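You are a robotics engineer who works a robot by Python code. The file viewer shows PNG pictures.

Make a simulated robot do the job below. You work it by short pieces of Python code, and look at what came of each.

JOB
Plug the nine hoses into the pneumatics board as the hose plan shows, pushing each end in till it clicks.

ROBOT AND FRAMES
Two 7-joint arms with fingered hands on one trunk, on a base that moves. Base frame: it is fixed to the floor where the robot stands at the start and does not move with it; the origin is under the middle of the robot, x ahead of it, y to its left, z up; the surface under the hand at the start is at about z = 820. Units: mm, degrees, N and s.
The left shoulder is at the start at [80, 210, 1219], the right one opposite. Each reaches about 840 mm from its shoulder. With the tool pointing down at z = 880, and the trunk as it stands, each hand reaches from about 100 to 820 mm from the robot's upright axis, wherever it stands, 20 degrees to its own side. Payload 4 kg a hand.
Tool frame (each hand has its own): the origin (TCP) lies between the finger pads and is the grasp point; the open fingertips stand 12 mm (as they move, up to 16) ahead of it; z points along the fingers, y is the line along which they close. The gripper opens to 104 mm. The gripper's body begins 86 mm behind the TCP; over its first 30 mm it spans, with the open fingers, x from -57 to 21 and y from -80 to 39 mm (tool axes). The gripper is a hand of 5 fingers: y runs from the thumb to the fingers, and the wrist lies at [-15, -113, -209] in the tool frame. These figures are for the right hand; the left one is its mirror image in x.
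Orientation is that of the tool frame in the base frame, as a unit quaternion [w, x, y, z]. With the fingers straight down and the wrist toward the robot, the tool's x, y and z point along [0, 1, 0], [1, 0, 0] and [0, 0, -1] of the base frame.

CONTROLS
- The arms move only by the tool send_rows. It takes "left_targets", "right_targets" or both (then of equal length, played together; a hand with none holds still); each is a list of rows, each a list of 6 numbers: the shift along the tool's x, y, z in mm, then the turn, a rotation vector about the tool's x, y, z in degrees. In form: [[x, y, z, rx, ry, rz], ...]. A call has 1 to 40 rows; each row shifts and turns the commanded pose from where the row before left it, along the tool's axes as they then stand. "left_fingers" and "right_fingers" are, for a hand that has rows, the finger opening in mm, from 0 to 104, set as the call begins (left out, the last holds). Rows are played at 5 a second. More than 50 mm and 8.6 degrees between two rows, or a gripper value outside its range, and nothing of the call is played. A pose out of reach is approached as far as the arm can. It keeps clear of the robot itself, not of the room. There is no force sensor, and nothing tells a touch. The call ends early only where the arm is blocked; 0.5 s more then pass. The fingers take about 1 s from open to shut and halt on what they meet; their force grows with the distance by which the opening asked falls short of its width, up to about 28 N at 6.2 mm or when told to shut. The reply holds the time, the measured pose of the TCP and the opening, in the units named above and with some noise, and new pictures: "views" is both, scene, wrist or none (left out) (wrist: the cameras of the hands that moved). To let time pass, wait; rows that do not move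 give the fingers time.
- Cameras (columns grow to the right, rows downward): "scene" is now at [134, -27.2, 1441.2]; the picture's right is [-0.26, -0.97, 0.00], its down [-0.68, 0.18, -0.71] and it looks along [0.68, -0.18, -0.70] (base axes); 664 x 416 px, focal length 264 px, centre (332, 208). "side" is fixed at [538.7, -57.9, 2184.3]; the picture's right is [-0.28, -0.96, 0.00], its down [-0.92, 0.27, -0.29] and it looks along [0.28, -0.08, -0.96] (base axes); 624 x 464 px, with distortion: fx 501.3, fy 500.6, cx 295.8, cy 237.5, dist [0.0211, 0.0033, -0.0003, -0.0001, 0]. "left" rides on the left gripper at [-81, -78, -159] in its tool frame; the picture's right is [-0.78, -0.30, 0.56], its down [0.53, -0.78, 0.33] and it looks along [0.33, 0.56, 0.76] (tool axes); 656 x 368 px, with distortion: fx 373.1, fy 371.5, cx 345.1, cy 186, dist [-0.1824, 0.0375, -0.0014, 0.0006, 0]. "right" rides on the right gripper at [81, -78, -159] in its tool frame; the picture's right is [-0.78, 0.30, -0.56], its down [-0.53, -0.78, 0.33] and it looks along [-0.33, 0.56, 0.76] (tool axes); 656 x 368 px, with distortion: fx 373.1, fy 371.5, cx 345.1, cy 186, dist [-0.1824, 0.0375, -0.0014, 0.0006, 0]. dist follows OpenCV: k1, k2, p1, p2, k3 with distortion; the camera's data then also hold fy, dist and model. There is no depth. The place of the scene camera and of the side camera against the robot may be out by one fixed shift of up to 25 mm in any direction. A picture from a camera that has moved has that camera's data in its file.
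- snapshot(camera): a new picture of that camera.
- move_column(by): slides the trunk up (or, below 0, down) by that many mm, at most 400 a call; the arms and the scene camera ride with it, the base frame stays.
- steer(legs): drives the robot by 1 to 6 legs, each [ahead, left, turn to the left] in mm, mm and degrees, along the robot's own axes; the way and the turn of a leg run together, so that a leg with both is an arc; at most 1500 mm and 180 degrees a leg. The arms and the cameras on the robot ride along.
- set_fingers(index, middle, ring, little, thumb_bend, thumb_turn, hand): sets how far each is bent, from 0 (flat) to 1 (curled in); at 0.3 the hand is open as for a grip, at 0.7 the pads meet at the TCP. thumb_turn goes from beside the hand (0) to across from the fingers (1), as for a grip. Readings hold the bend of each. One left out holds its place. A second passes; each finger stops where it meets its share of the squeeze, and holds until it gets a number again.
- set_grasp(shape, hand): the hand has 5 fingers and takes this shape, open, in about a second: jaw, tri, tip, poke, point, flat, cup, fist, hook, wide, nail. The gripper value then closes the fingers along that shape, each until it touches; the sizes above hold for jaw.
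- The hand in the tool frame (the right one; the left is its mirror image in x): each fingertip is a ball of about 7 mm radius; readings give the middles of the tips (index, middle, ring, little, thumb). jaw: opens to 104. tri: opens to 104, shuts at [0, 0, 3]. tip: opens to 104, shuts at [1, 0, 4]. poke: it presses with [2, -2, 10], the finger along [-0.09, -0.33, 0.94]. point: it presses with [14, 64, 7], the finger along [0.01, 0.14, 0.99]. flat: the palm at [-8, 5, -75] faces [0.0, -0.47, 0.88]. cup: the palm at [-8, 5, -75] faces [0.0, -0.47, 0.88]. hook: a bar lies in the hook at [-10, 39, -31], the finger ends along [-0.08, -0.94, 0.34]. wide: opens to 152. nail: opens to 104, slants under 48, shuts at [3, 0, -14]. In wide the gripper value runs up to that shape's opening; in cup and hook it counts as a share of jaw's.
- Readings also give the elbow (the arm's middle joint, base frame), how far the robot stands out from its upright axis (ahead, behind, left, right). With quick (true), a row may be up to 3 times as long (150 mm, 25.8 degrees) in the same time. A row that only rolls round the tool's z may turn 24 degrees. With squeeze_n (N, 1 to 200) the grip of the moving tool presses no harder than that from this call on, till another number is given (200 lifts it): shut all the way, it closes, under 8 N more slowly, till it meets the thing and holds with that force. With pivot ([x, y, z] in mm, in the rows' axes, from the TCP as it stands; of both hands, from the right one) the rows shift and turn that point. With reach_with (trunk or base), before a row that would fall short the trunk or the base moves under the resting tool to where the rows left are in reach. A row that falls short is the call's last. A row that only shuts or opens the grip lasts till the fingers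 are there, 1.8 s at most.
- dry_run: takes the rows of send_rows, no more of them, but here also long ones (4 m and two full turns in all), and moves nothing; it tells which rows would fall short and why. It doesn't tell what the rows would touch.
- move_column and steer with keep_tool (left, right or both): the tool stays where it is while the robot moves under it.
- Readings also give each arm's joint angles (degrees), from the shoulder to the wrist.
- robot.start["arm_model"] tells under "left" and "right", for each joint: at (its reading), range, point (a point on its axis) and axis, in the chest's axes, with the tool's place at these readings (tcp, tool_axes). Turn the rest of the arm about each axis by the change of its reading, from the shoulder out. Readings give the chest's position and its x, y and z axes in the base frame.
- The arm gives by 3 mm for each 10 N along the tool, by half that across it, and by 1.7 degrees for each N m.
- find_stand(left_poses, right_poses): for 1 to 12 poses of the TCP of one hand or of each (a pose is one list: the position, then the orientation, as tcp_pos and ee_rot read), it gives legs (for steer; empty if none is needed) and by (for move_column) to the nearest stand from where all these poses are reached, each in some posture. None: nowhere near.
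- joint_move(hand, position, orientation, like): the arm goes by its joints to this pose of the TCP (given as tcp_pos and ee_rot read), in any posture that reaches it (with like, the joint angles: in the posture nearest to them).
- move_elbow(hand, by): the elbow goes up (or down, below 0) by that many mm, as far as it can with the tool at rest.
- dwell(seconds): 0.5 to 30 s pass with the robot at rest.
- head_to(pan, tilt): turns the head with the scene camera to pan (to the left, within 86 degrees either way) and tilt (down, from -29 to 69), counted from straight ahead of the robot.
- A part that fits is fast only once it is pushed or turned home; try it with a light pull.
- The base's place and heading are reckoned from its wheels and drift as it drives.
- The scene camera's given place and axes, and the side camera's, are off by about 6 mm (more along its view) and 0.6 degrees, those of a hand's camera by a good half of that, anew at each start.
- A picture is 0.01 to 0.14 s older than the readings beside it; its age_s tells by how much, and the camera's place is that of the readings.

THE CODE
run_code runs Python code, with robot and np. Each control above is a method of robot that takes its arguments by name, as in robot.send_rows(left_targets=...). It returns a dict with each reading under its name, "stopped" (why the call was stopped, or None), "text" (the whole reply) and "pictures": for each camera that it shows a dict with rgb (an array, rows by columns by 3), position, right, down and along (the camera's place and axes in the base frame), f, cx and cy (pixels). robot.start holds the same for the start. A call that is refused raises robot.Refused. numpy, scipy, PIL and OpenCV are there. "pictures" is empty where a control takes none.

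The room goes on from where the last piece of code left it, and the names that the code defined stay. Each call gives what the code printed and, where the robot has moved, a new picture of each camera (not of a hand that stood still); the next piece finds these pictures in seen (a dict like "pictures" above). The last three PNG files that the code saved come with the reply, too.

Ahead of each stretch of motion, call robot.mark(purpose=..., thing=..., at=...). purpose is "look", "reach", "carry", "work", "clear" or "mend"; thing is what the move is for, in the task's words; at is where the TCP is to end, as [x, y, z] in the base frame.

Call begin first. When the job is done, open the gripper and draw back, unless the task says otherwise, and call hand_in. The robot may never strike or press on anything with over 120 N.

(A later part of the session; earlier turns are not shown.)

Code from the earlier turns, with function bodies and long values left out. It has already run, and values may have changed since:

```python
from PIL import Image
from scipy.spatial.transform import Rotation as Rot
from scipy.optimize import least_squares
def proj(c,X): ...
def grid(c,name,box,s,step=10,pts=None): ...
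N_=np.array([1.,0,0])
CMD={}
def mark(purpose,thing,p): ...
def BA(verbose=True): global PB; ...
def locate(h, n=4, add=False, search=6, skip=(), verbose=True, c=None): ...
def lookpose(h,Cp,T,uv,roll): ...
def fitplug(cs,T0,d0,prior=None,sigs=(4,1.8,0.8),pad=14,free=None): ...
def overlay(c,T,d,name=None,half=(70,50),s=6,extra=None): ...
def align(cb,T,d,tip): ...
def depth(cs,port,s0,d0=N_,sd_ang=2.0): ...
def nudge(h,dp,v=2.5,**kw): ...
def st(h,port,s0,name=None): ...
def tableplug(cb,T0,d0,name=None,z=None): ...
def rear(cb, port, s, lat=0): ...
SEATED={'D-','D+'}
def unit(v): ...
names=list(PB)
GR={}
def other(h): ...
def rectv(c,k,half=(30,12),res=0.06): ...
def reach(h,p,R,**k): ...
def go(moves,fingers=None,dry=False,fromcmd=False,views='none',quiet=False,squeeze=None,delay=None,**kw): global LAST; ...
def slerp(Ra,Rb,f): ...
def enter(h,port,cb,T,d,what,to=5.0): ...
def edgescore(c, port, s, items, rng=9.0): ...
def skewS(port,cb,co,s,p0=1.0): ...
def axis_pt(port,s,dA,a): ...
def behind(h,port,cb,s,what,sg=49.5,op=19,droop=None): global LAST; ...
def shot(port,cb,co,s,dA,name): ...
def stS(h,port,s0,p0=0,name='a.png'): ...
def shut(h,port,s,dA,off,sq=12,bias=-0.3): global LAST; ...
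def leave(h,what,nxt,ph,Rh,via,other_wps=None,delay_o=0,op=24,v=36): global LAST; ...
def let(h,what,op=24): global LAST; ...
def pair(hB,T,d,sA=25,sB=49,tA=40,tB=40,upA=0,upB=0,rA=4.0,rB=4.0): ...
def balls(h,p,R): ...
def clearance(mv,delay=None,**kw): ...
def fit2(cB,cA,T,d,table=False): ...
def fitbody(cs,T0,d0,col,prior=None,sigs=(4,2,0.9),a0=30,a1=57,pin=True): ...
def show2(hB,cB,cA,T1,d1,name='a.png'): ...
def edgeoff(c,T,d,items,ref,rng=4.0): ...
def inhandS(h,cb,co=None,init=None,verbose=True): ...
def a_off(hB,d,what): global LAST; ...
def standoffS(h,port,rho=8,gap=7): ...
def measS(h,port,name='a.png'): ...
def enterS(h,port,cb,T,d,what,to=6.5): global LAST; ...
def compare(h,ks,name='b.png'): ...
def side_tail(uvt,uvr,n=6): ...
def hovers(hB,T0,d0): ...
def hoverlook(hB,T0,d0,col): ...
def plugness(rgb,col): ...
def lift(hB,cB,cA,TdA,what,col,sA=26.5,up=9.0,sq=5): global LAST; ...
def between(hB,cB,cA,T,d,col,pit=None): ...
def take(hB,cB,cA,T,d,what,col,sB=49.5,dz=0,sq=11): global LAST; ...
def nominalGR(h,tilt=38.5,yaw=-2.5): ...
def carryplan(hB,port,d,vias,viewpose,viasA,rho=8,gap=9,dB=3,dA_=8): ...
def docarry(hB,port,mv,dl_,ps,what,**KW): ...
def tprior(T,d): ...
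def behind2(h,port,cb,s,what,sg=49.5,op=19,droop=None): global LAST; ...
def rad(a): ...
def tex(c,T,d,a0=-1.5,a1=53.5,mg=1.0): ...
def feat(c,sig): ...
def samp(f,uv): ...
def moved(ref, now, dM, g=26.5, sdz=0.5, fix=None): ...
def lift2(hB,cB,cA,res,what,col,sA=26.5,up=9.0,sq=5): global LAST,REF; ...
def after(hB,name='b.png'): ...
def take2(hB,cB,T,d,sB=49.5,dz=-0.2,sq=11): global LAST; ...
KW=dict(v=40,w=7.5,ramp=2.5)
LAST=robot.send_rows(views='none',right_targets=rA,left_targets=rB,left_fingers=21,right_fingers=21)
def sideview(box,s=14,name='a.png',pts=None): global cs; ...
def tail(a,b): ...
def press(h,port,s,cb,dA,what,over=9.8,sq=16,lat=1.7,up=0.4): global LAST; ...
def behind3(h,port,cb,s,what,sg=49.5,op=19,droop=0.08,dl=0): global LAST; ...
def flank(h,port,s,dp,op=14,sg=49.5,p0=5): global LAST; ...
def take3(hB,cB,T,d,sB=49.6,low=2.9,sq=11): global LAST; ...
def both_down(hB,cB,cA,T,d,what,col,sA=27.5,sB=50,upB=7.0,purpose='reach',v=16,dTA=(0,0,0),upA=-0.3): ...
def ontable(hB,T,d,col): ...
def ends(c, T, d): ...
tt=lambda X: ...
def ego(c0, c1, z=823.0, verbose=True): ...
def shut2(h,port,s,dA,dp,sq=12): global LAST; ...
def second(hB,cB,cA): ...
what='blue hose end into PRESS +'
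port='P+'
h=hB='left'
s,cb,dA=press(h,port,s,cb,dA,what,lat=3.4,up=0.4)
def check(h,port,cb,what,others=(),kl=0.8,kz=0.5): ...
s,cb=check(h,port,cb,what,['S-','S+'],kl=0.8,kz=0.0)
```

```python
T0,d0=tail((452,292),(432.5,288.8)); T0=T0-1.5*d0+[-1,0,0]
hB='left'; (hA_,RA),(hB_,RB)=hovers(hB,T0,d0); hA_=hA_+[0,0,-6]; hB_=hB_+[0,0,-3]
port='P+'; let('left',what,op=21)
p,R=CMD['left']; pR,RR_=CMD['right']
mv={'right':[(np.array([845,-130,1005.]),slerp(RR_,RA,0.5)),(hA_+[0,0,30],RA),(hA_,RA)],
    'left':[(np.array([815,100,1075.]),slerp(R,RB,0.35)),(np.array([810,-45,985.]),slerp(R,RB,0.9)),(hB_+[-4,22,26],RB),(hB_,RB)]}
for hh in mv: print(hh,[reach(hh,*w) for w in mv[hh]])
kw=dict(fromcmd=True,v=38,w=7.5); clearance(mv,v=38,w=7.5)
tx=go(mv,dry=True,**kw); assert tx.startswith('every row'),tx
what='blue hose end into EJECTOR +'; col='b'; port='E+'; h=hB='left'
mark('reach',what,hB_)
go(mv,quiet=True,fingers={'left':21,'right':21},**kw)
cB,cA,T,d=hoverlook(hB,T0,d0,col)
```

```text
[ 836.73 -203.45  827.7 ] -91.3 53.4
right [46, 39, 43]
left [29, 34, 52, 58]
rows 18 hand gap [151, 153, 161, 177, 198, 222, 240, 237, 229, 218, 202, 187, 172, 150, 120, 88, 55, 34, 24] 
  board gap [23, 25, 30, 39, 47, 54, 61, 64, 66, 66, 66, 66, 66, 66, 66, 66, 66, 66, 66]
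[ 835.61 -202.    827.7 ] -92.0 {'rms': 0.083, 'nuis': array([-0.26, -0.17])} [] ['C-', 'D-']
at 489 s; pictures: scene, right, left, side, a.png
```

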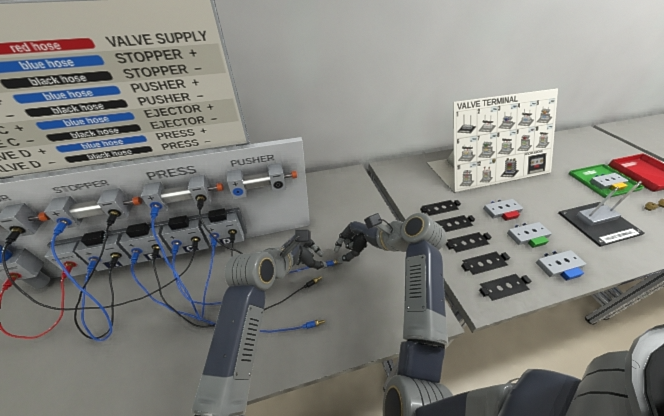

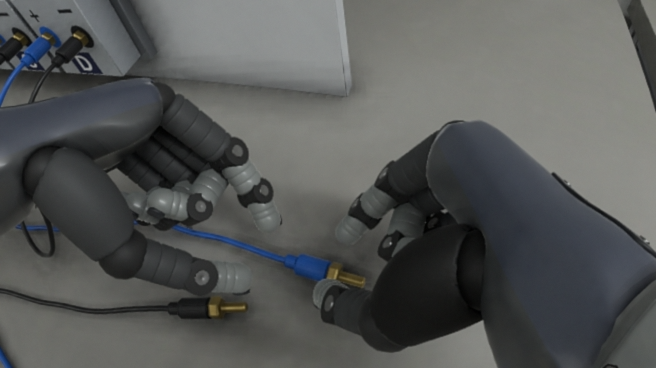

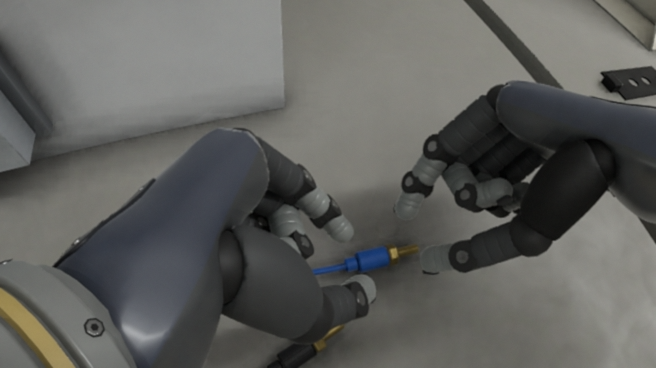

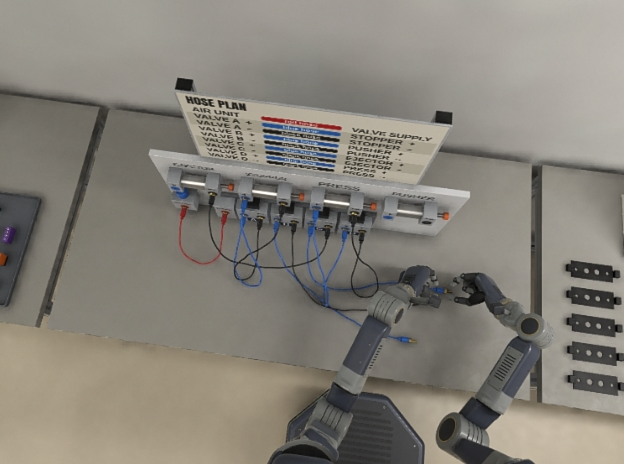

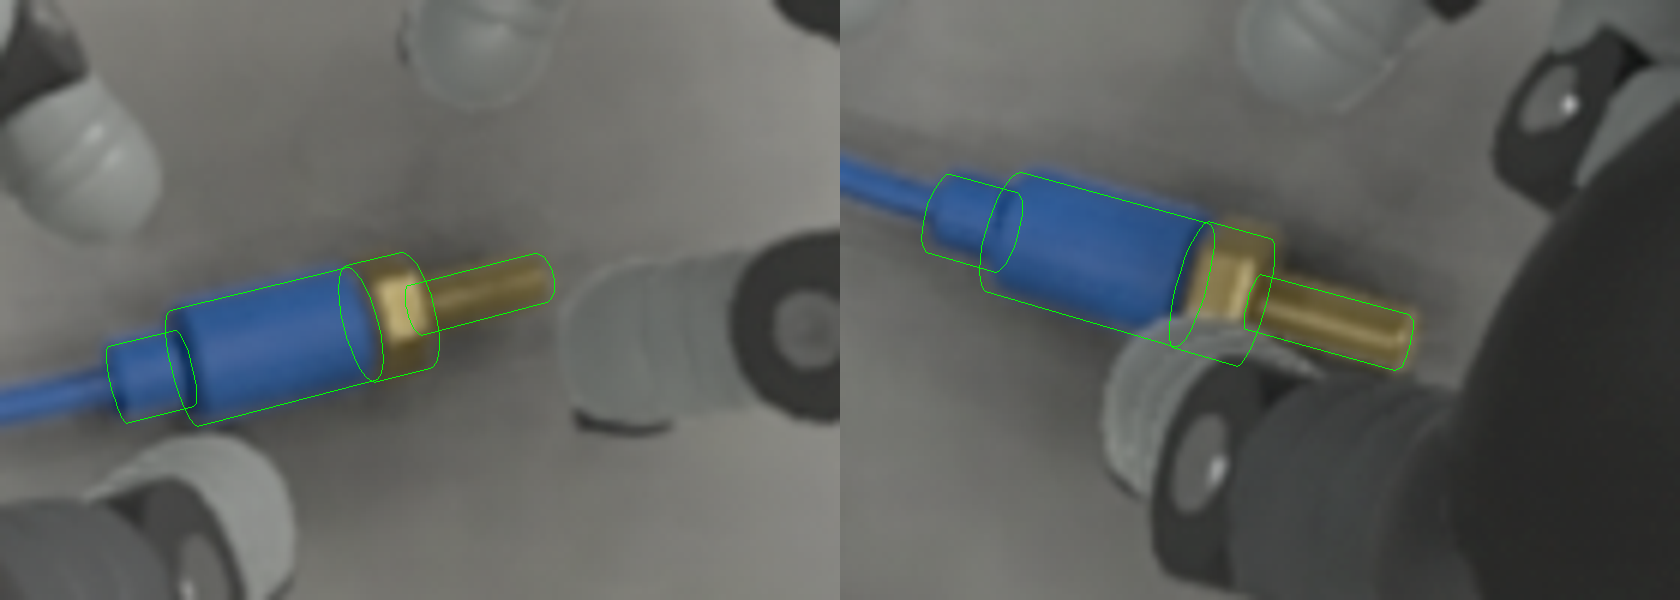

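```python
if 'locate0' not in globals(): locate0=locate
def locate(h,**k):
    if h in CMD and CMD[h][0][2]<880: k['skip']=tuple(names)
    return locate0(h,**k)
cA=locate('right',n=5,verbose=False)
TA,dA0,iA=tableplug(cA,T,d); print(TA-T,iA)
cB,cA,res=both_down(hB,cB,cA,T,d,what,col,dTA=TA-T,upA=-0.5)
```

```text
[-0.46 -0.83 -0.01] {'rms': 0.118, 'nuis': array([-2.08,  0.06])}
B [ 836.07 -202.17  827.7 ] -91.9 {'rms': 0.103, 'nuis': array([-0.03,  0.13])} s 50.6 off [ 0.46 -0.03  8.12] lag [ 0.91 -0.12  1.22] []
A [ 835.63 -201.62  827.69] -91.8 {'rms': 0.133, 'nuis': array([ 0.21, -0.3 ])} s 29.9 off [-1.61  0.04  3.13] lag [-0.58  3.25  3.09] []
at 490 s; pictures: scene, right, left, side, a.png
```

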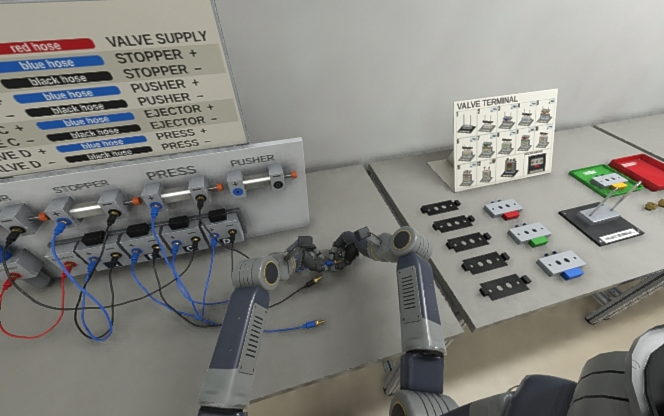

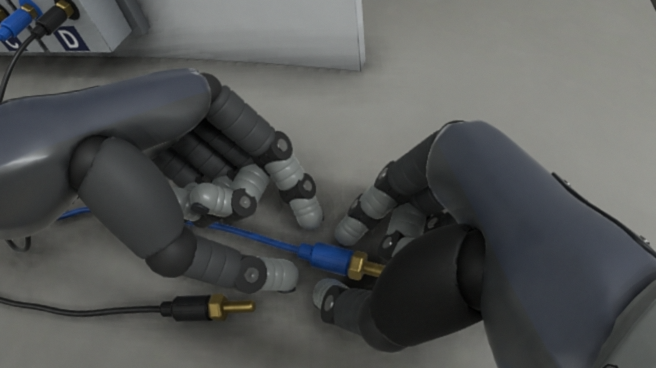

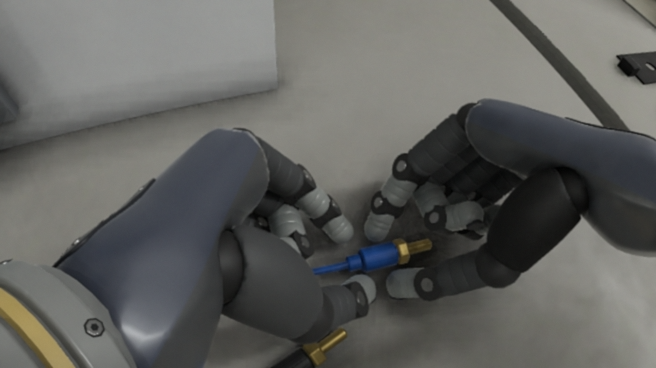

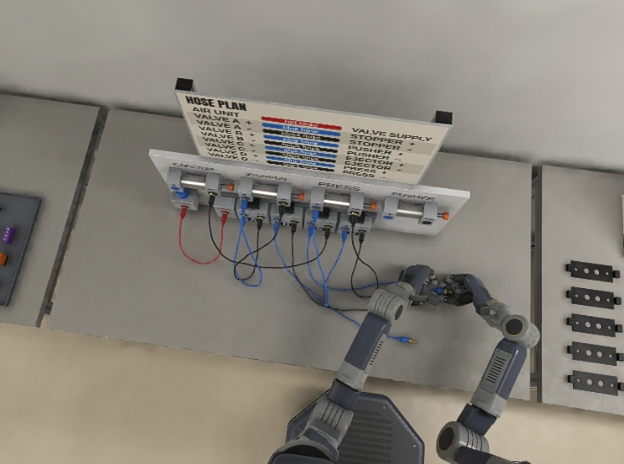

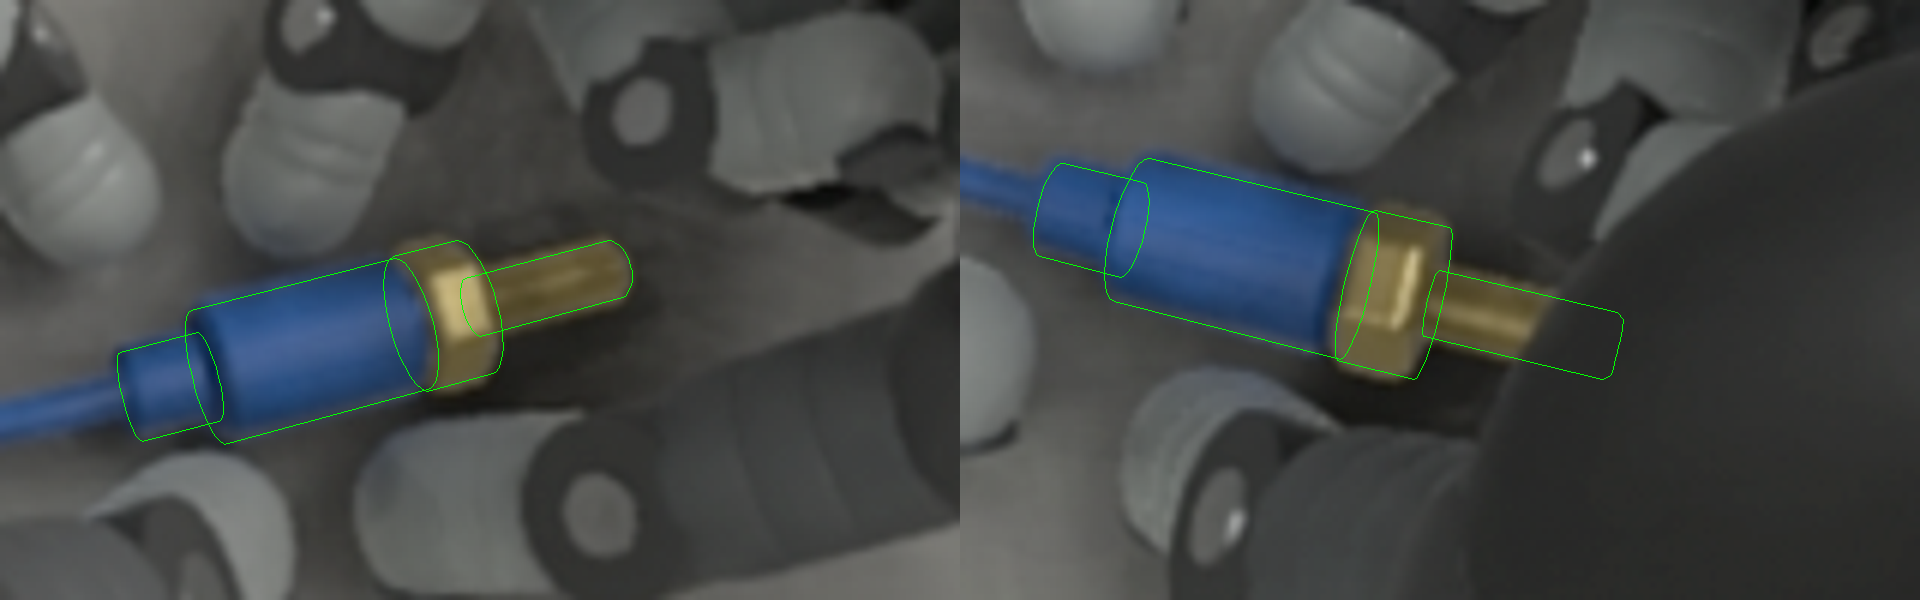

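```python
cB,cA,T,d=lift2(hB,cB,cA,res,what,col,sA=28.0,up=10.8); T,d=second(hB,cB,cA)
```

```text
A gap 26.2 t 492.2
pinch travel [-1.52 -0.55 11.75] plug motion [ 0.06  0.91  9.44  4.5  -0.33  0.9   0.98] cost 6656
B to go [-2.41 -0.07  1.56] B gap 37.2 lagB [ 1.07 -0.17  1.1 ]
B only [-0.44  1.9  11.75  3.68  0.55  0.91] 2863 [-2.58  0.93  3.52]
at 492 s; pictures: scene, right, side, b.png
```

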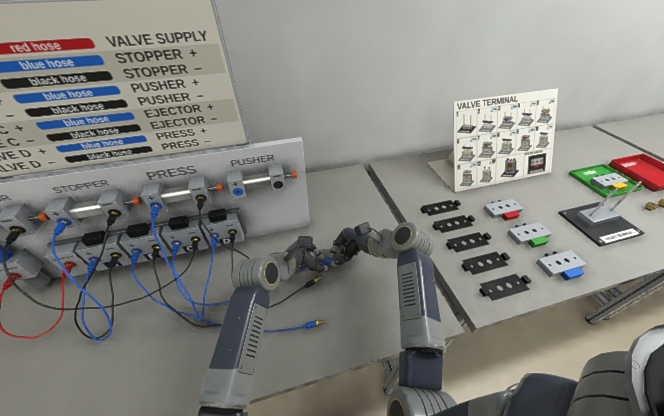

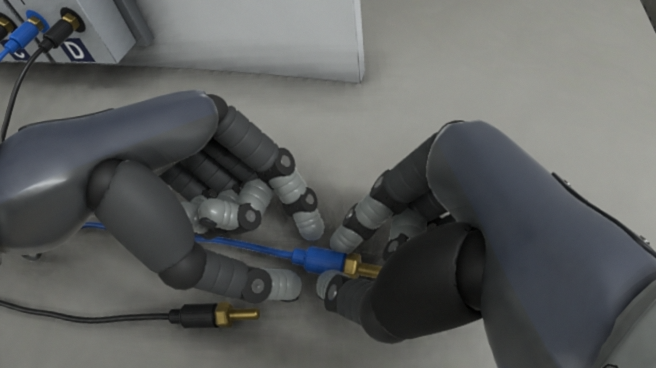

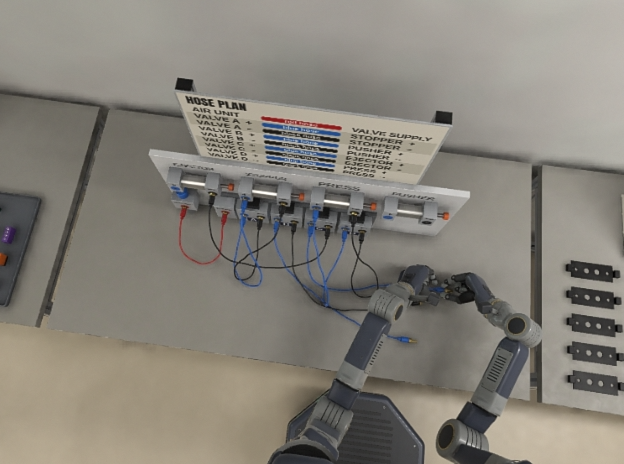

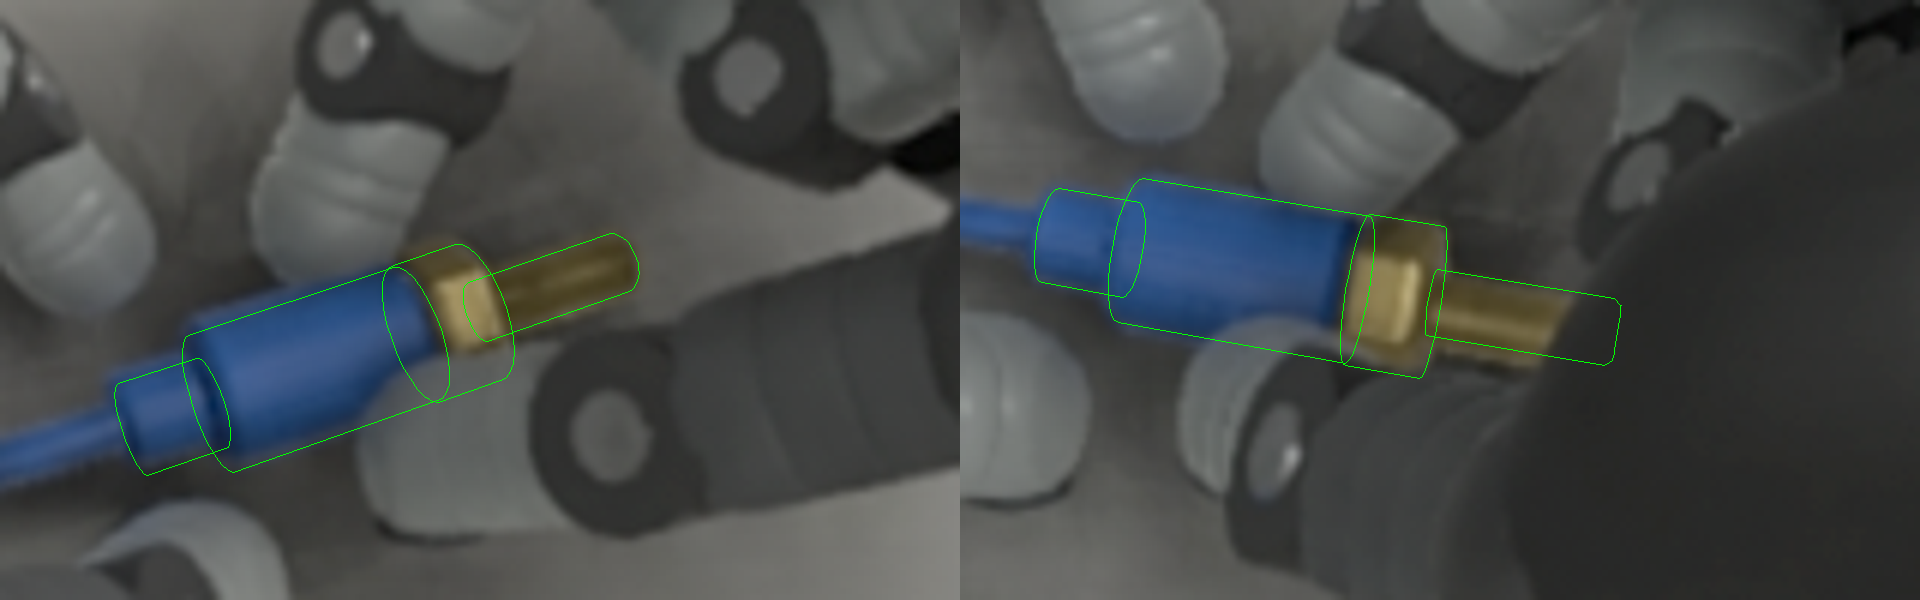

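```python
cB,cA,T,d=take3(hB,cB,T+[0.5,0,0],d,low=2.75); second(hB,cB,cA)
view=lookpose('right',PB[port]+(-240,-370,150),PB[port]-25*N_,(190,130),10); print(view[0])
mv,dl_,ps=carryplan(hB,port,d,[((745,-70,900),0.06),((665,70,910),0.2),((645,260,912),0.38),((665,460,930),0.6),((740,565,1000),0.85),((820,553,1040),0.98)],view,[((800,-150,965),0.3),((790,20,1075),0.7),((820,180,1090),0.95)],rho=8,dB=2,dA_=14,gap=10)
clearance(mv,dl_,**KW); print(go(mv,fromcmd=True,delay=dl_,dry=True,**KW)[:300])
for hh in mv: print(hh,[reach(hh,*w) for w in mv[hh]])
```

```text
B to go [-2.08  1.03  3.52] command [-2.26  1.12  1.47]
[-0.9, 8.3, 3.6] [0.1, -12.5, 3.7] 493.4
pinch travel [-1.67 -0.75 11.76] plug motion [-0.14  0.49  9.35  6.35  2.81  0.9   0.96] cost 6349
B to go [ 0.7  -1.95 -0.55] B gap 20.8 lagB [0.88 0.7  0.13]
B only [-0.75  1.5  11.76  5.91  1.84  0.9 ] 2900 [ 0.27 -0.91  2.25]
[ 848.64  259.51 1077.75]
rows 32 hand gap [6, 6, 6, 10, 25, 46, 76, 110, 148, 189, 229, 268, 307, 346, 382, 419, 451, 475, 495, 511, 520, 519, 507, 491, 472, 432, 376, 315, 263, 223, 196, 183, 176] 
  board gap [59, 59, 59, 59, 59, 59, 59, 59, 59, 59, 59, 59, 59, 59, 59, 59, 62, 72, 87, 97, 100, 101, 102, 103, 102, 98, 90, 83, 75, 60, 48, 48, 44]
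every row is in reach
left fingertips at the last pose, as now bent (base frame): [[1049.0, 128.0, 1032.0], [1009.0, 138.0, 1069.0], [991.0, 141.0, 1066.0], [979.0, 145.0, 1063.0], [1040.0, 111.0, 1035.0]]
right fingertips at the last pose, as now bent (base frame): [[895.0, -120.0, 1080.0], [861.0,
left [59, 37, 16, 23, 22, 30, 37, 41, 43, 44]
right [43, 39, 37, 61, 62]
at 493 s; pictures: scene, left, side, a.png
```

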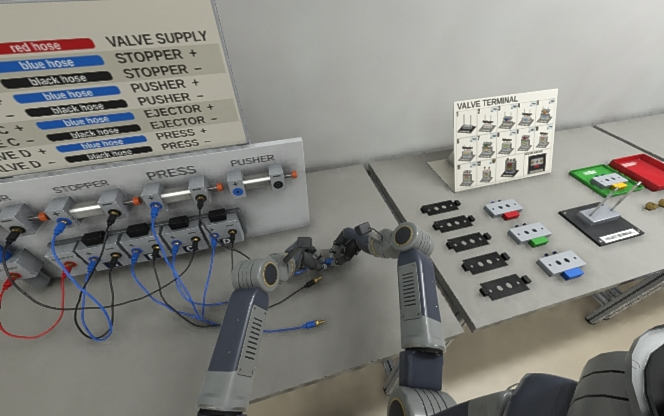

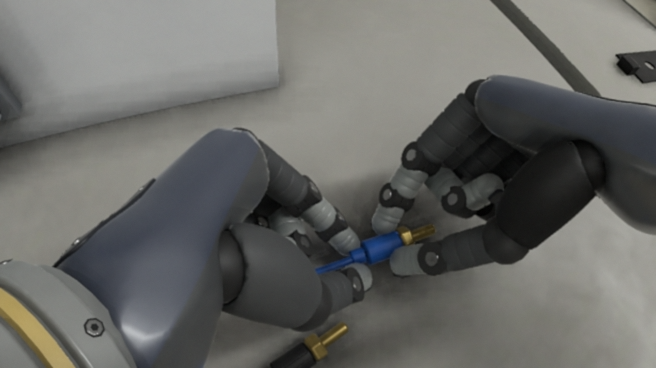

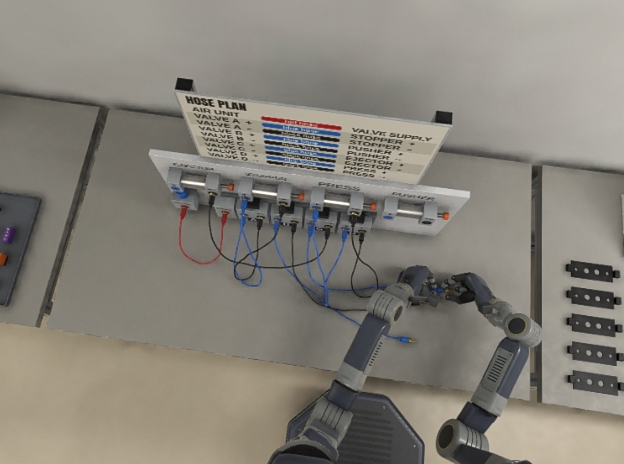

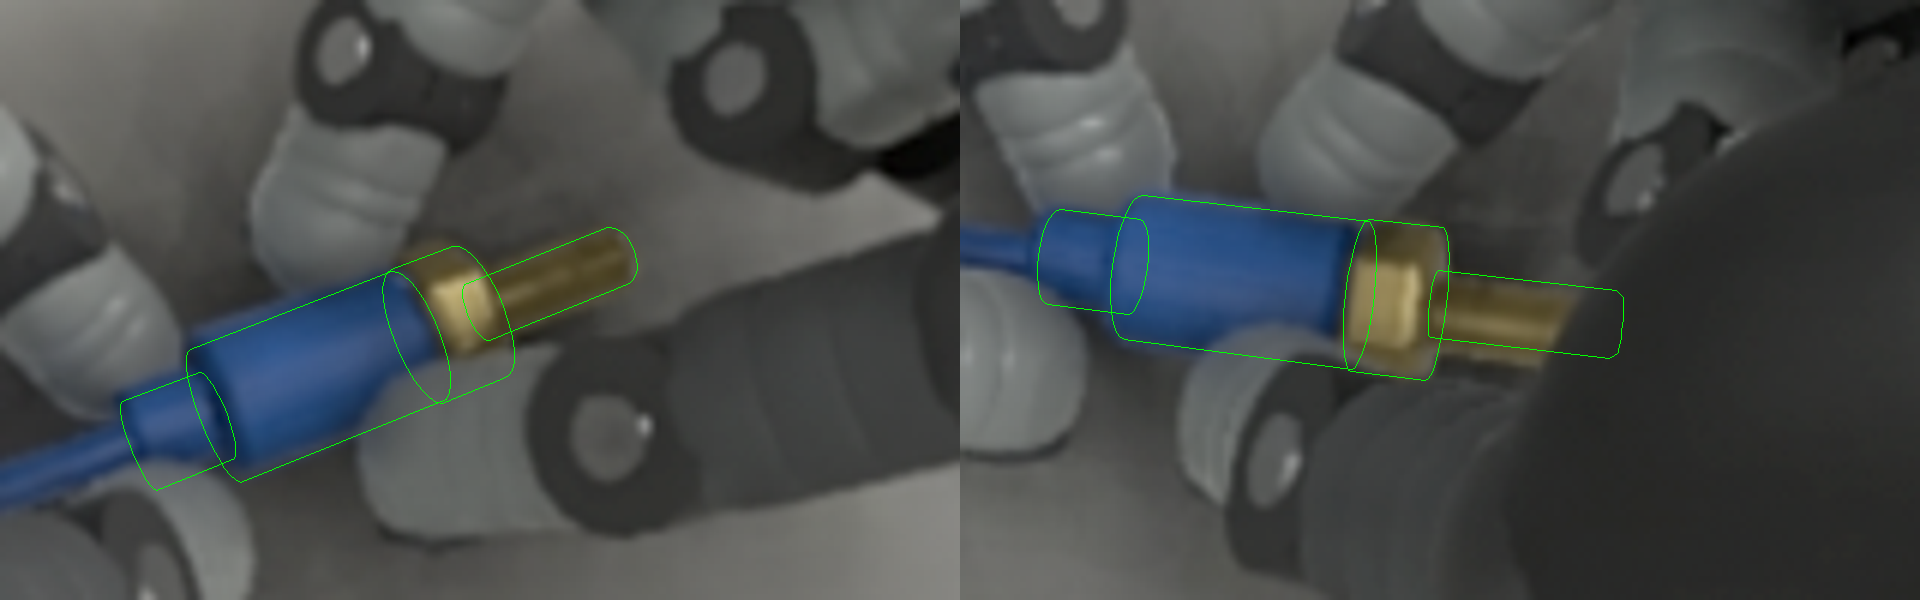

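```python
cb,T,d=docarry(hB,port,mv,dl_,ps,what,**KW)
```

```text
Traceback (most recent call last):
  File "code250", line 1, in <module>
    cb,T,d=docarry(hB,port,mv,dl_,ps,what,**KW)
           ~~~~~~~^^^^^^^^^^^^^^^^^^^^^^^^^^^^^
  File "code158", line 3, in docarry
    cb=locate(hB,n=5,verbose=False); T,d=inhandS(hB,cb); return measS(hB,port)
                                         ~~~~~~~^^^^^^^
  File "code144", line 11, in inhandS
    if pinch(h)[2]<15: raise RuntimeError('pinch gap %.1f: plug lost?'%pinch(h)[2])
                       ^^^^^^^^^^^^^^^^^^^^^^^^^^^^^^^^^^^^^^^^^^^^^^^^^^^^^^^^^^^^
RuntimeError: pinch gap 8.9: plug lost?
at 502 s; pictures: scene, right, left, side
```

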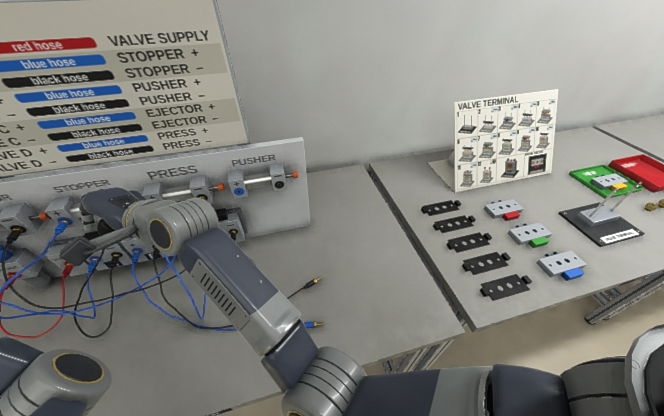

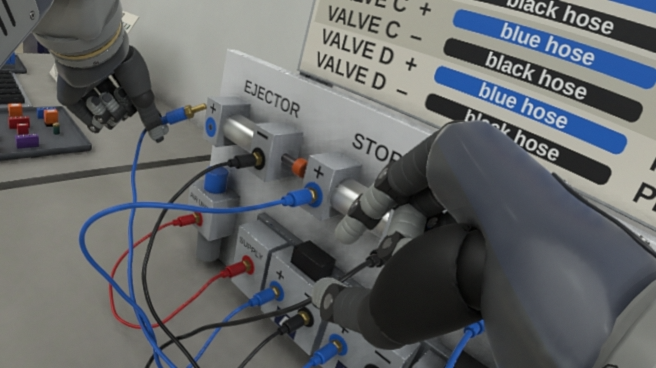

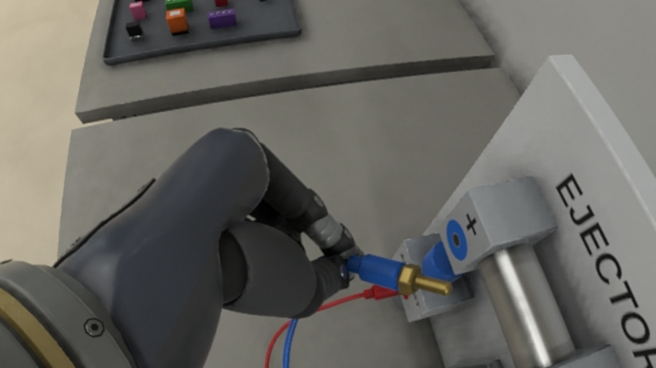

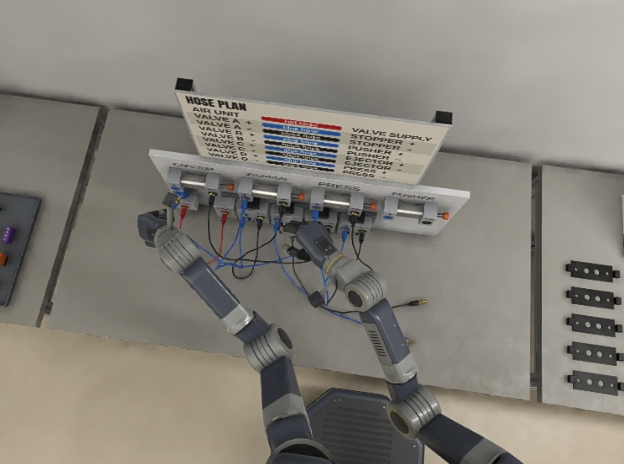

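```python
cb=locate('left',n=8); co=locate('right',n=10)
grid(cb,'a.png',(290,200,490,330),8,step=10); grid(co,'b.png',(110,70,240,170),12,step=10)
print(LAST['left_fingertips'],cb['p']-PB['E+'],cb['R'])
sideview((130,170,400,330),s=7,name='c.png')
```

```text
left ports ['E+'] corr [-0.17 -0.69  0.15  0.06 -0.02 -0.01] rms 0.3
right ports ['E+', 'E-', 'S+', 'A+', 'B+', 'SUP', 'AIR'] corr [ 0.05 -0.35  0.71  0.05 -0.04 -0.02] rms 0.3
[[-3.1, -3.1, 2.1], [8.3, -1.5, -57.2], [25.7, -5.1, -63.7], [36.0, -6.9, -69.1], [5.7, -2.7, 0.8]] [-63.46   4.72   0.93] [[-0.78 -0.04  0.62]
 [-0.12  0.99 -0.09]
 [-0.61 -0.14 -0.78]]
at 502 s; pictures: a.png, b.png, c.png
```

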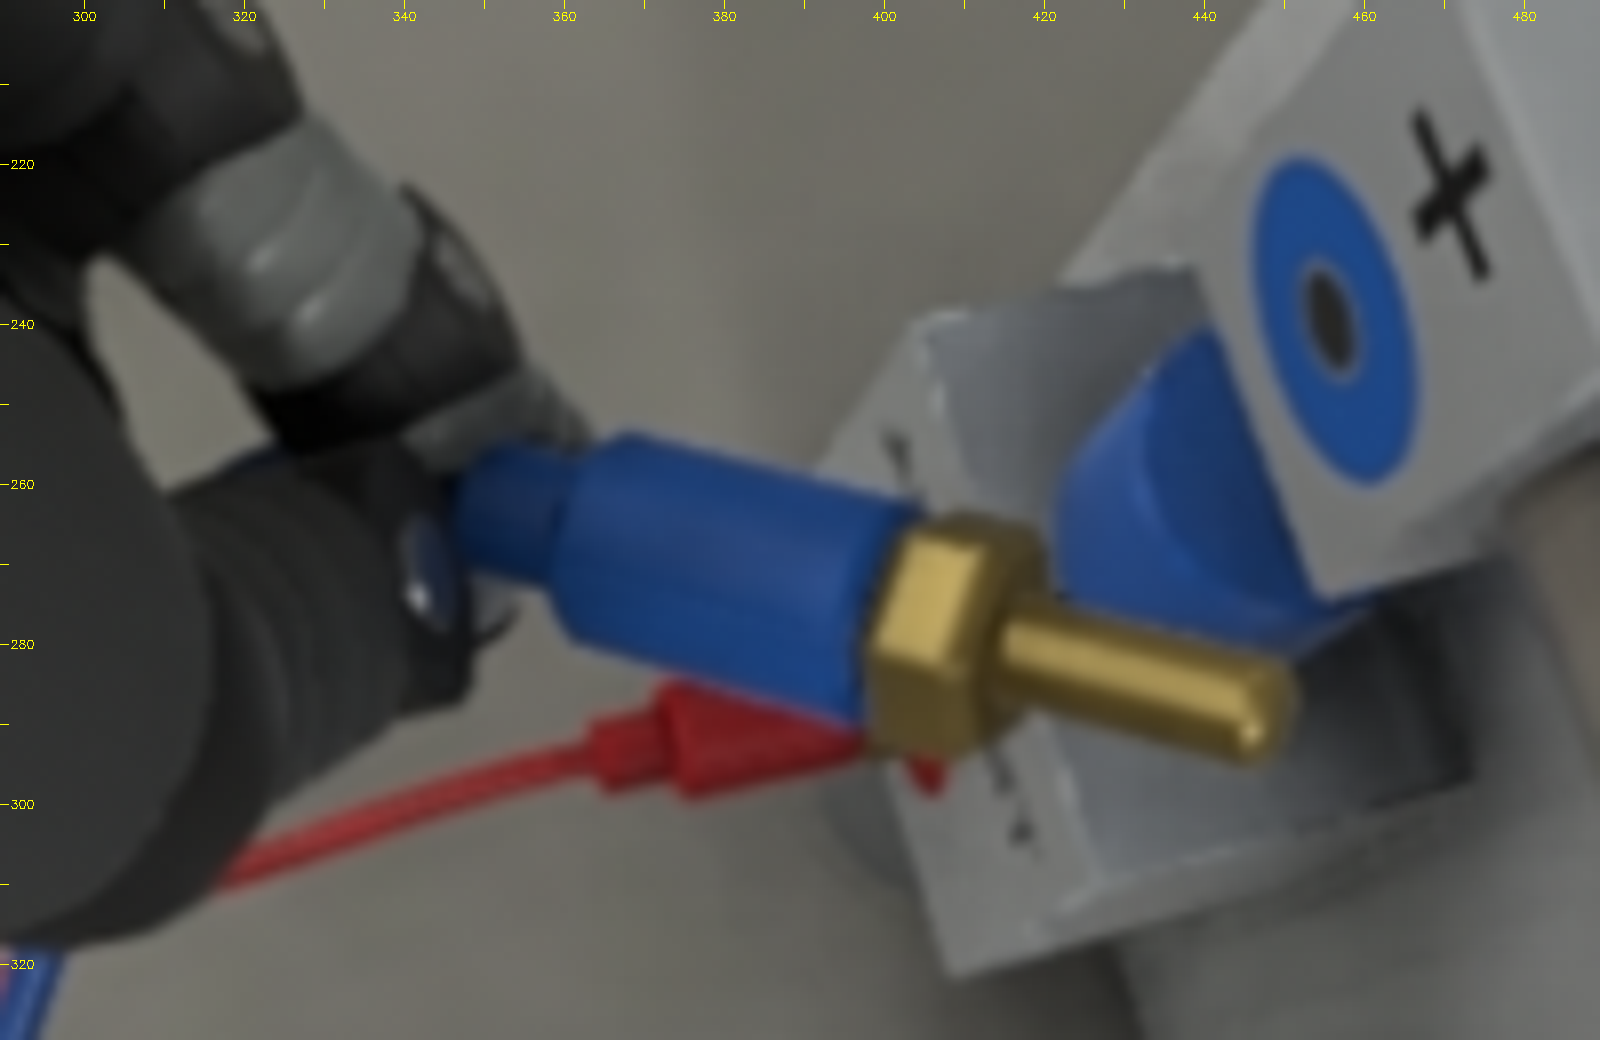

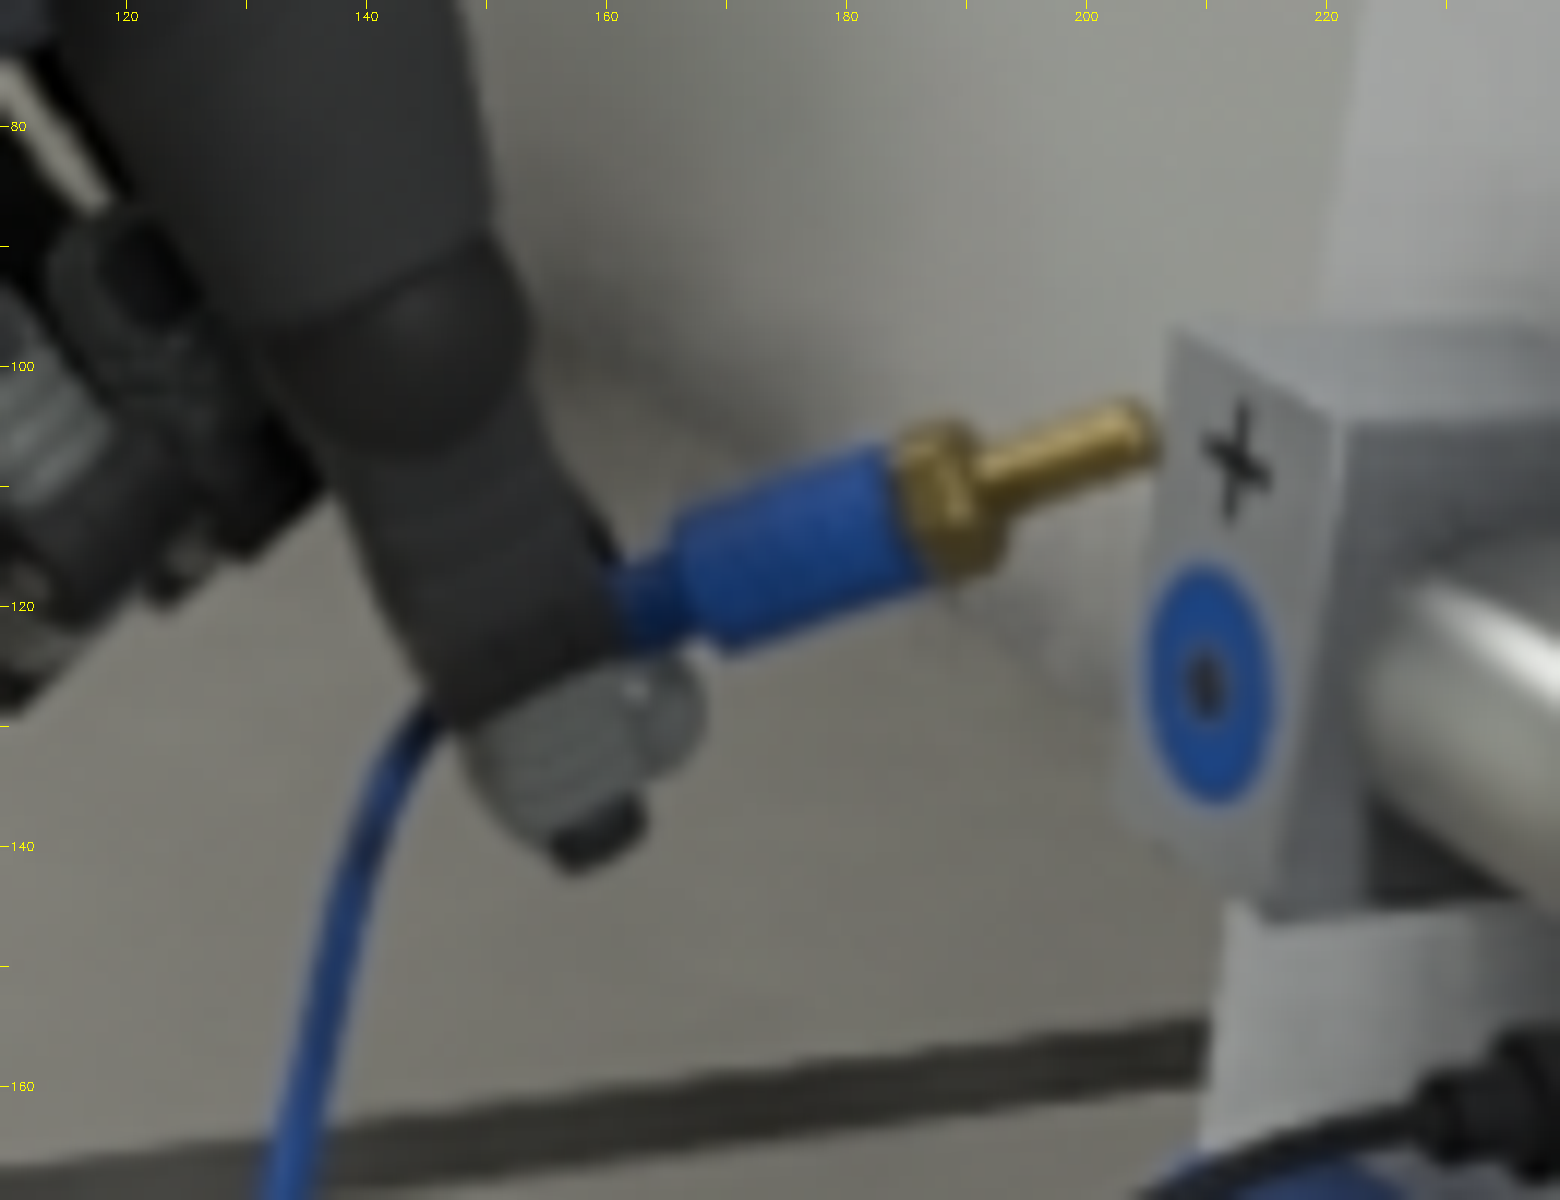

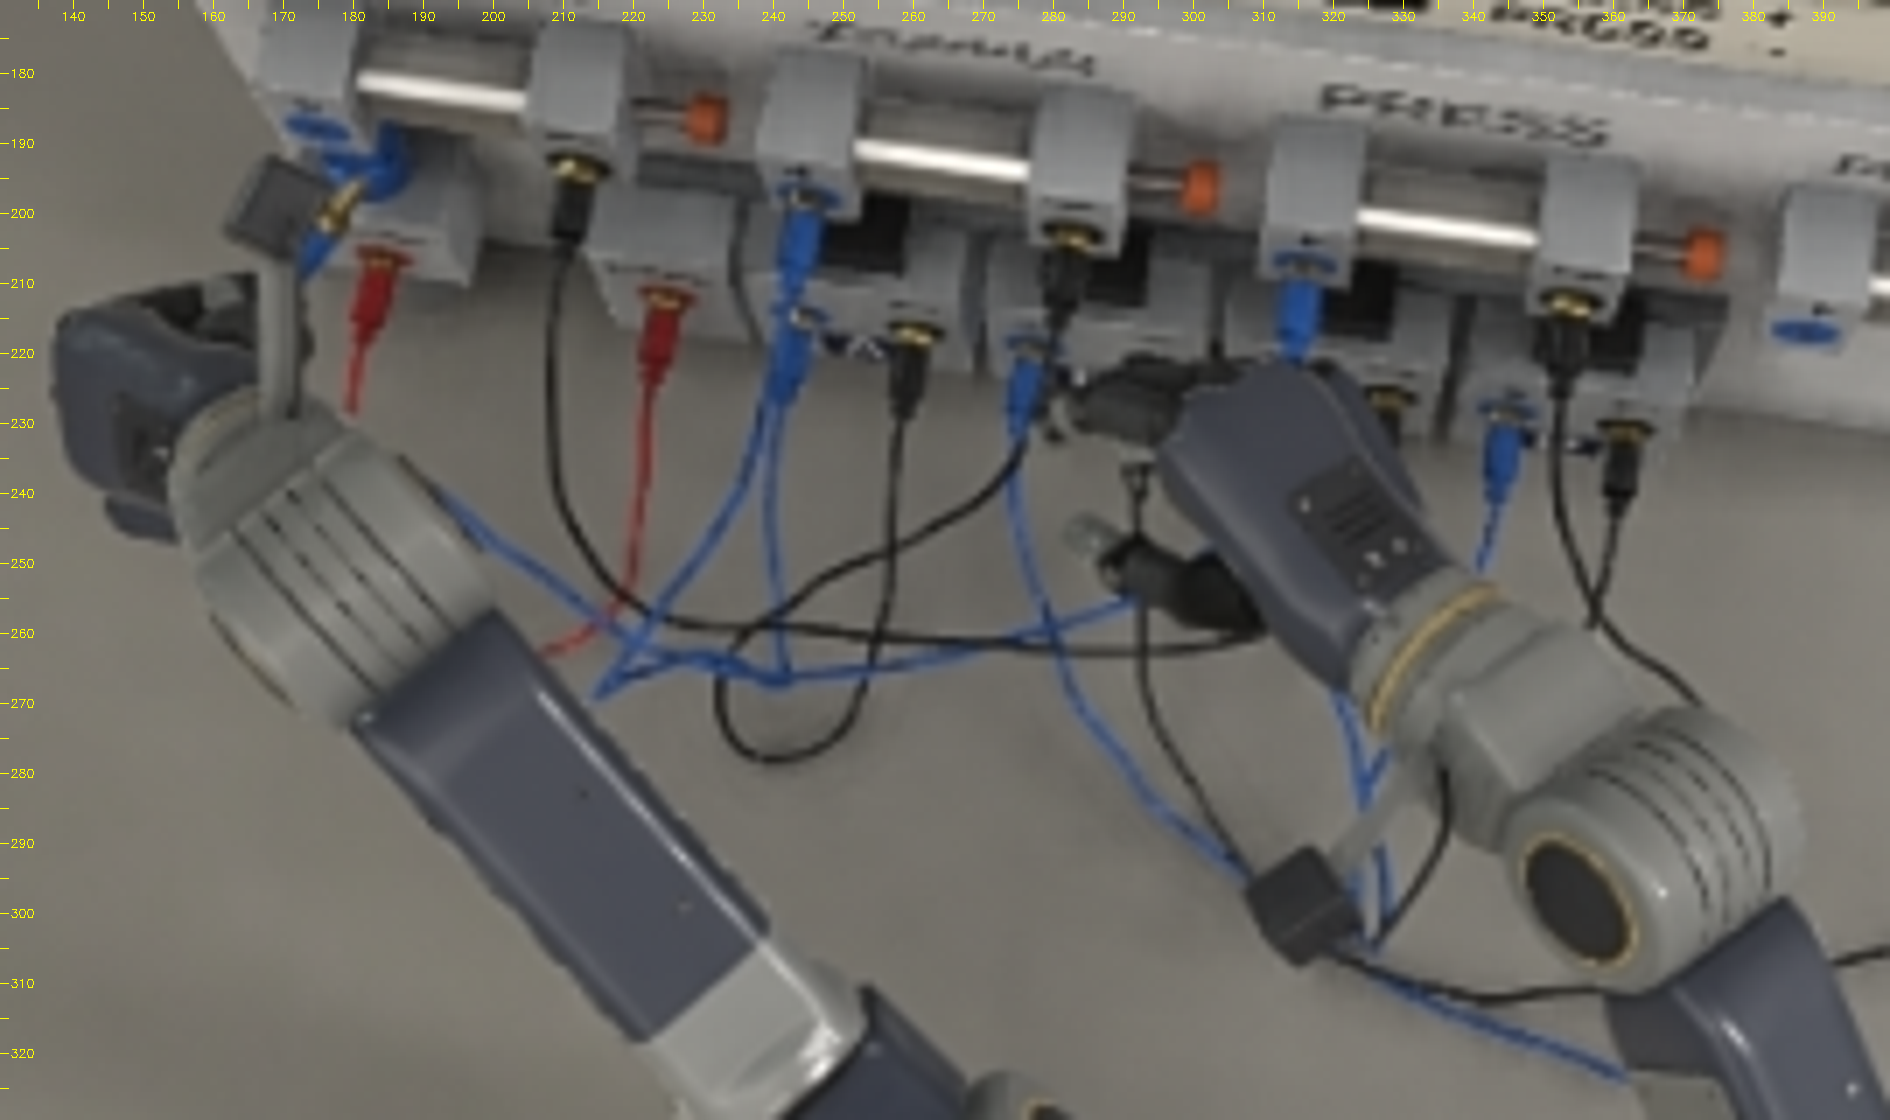

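```python
def tri(cs_,uvs):
    return least_squares(lambda X:np.concatenate([proj(c,X)[0]-uv for c,uv in zip(cs_,uvs)]),PB[port]-20*N_).x
Tt=tri([cb,co],[(449.5,289.5),(205,105.3)]); Rr=tri([cb,co],[(362,266.5),(167.5,118.3)]); d=unit(Tt-Rr); print(Tt-PB[port],np.linalg.norm(Tt-Rr),d)
def stereo(T,d,name='a.png',sigs=(4,2,0.9)):
    global cb,co
    cb=locate(h,n=8,verbose=False); co=locate(other(h),n=10,verbose=False)
    T,d,info=fitplug([cb,co],T,d,sigs=sigs,pad=14)
    pts=[]
    for c,rg in ((cb,2.5),(co,2.5)):
        o,e,q=edgeoff(c,T,d,[(a_,6.5,1,0) for a_ in (29,32,35,38,41)],35,rg)
        if q>3: pts.append((35,T-35*d+o*e,e,0.02 if c is cb else 0.04))
    T,d,info=fitplug([cb,co],T,d,lambda T,d:np.array([(T-s_*d-X)@e/sd for s_,X,e,sd in pts]+[0]),sigs=(1.5,0.8))
    R,p=cb['R'],cb['p']; GR[h]=(R.T@(T-p),R.T@d)
    print('tip',T-PB[port],'yaw %.1f pitch %.1f'%(np.degrees(np.arctan2(d[1],d[0])),np.degrees(np.arcsin(d[2]))),len(pts),info,'in hand',GR[h],'relief end',R.T@(T-51.2*d-p),'t',LAST['t'])
    Image.fromarray(np.hstack([overlay(cb,T,d,half=(80,50),extra=[PB[port]]),overlay(co,T,d,half=(42,25),s=12,extra=[PB[port]])])).save(name)
    return T,d
T,d=stereo(Tt,d)
p2,R2=align(cb,T,d,PB[port]-8*N_); print(p2-PB[port],R2,np.degrees(Rot.from_matrix(R2@cb['R'].T).magnitude()),reach(h,p2,R2),reach(h,p2+[18,0,0],R2))
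C,r=balls(h,p2+[18,0,0],R2); print((C[:,0]+r).max(),C[(C[:,0]+r).argmax()])
```

```text
[-29.73 -30.79  36.75] 44.45483124506476 [ 0.68 -0.55  0.49]
tip [-29.33 -30.93  36.41] yaw -40.0 pitch 29.2 2 {'rms': 0.121, 'nuis': array([-0.29, -0.61, -0.71, -0.51])} in hand (array([-44.07, -41.72,  -3.25]), array([-0.75, -0.65,  0.09])) relief end [-5.5  -8.33 -7.63] t 502.5
[-68.13   3.95  -7.91] [[-0.75 -0.65  0.09]
 [-0.64  0.76  0.15]
 [-0.16  0.06 -0.98]] 48.03838850429409 -1 -1
1029.687867284337 [1003.69  518.54 1198.71]
at 502 s; pictures: a.png
```

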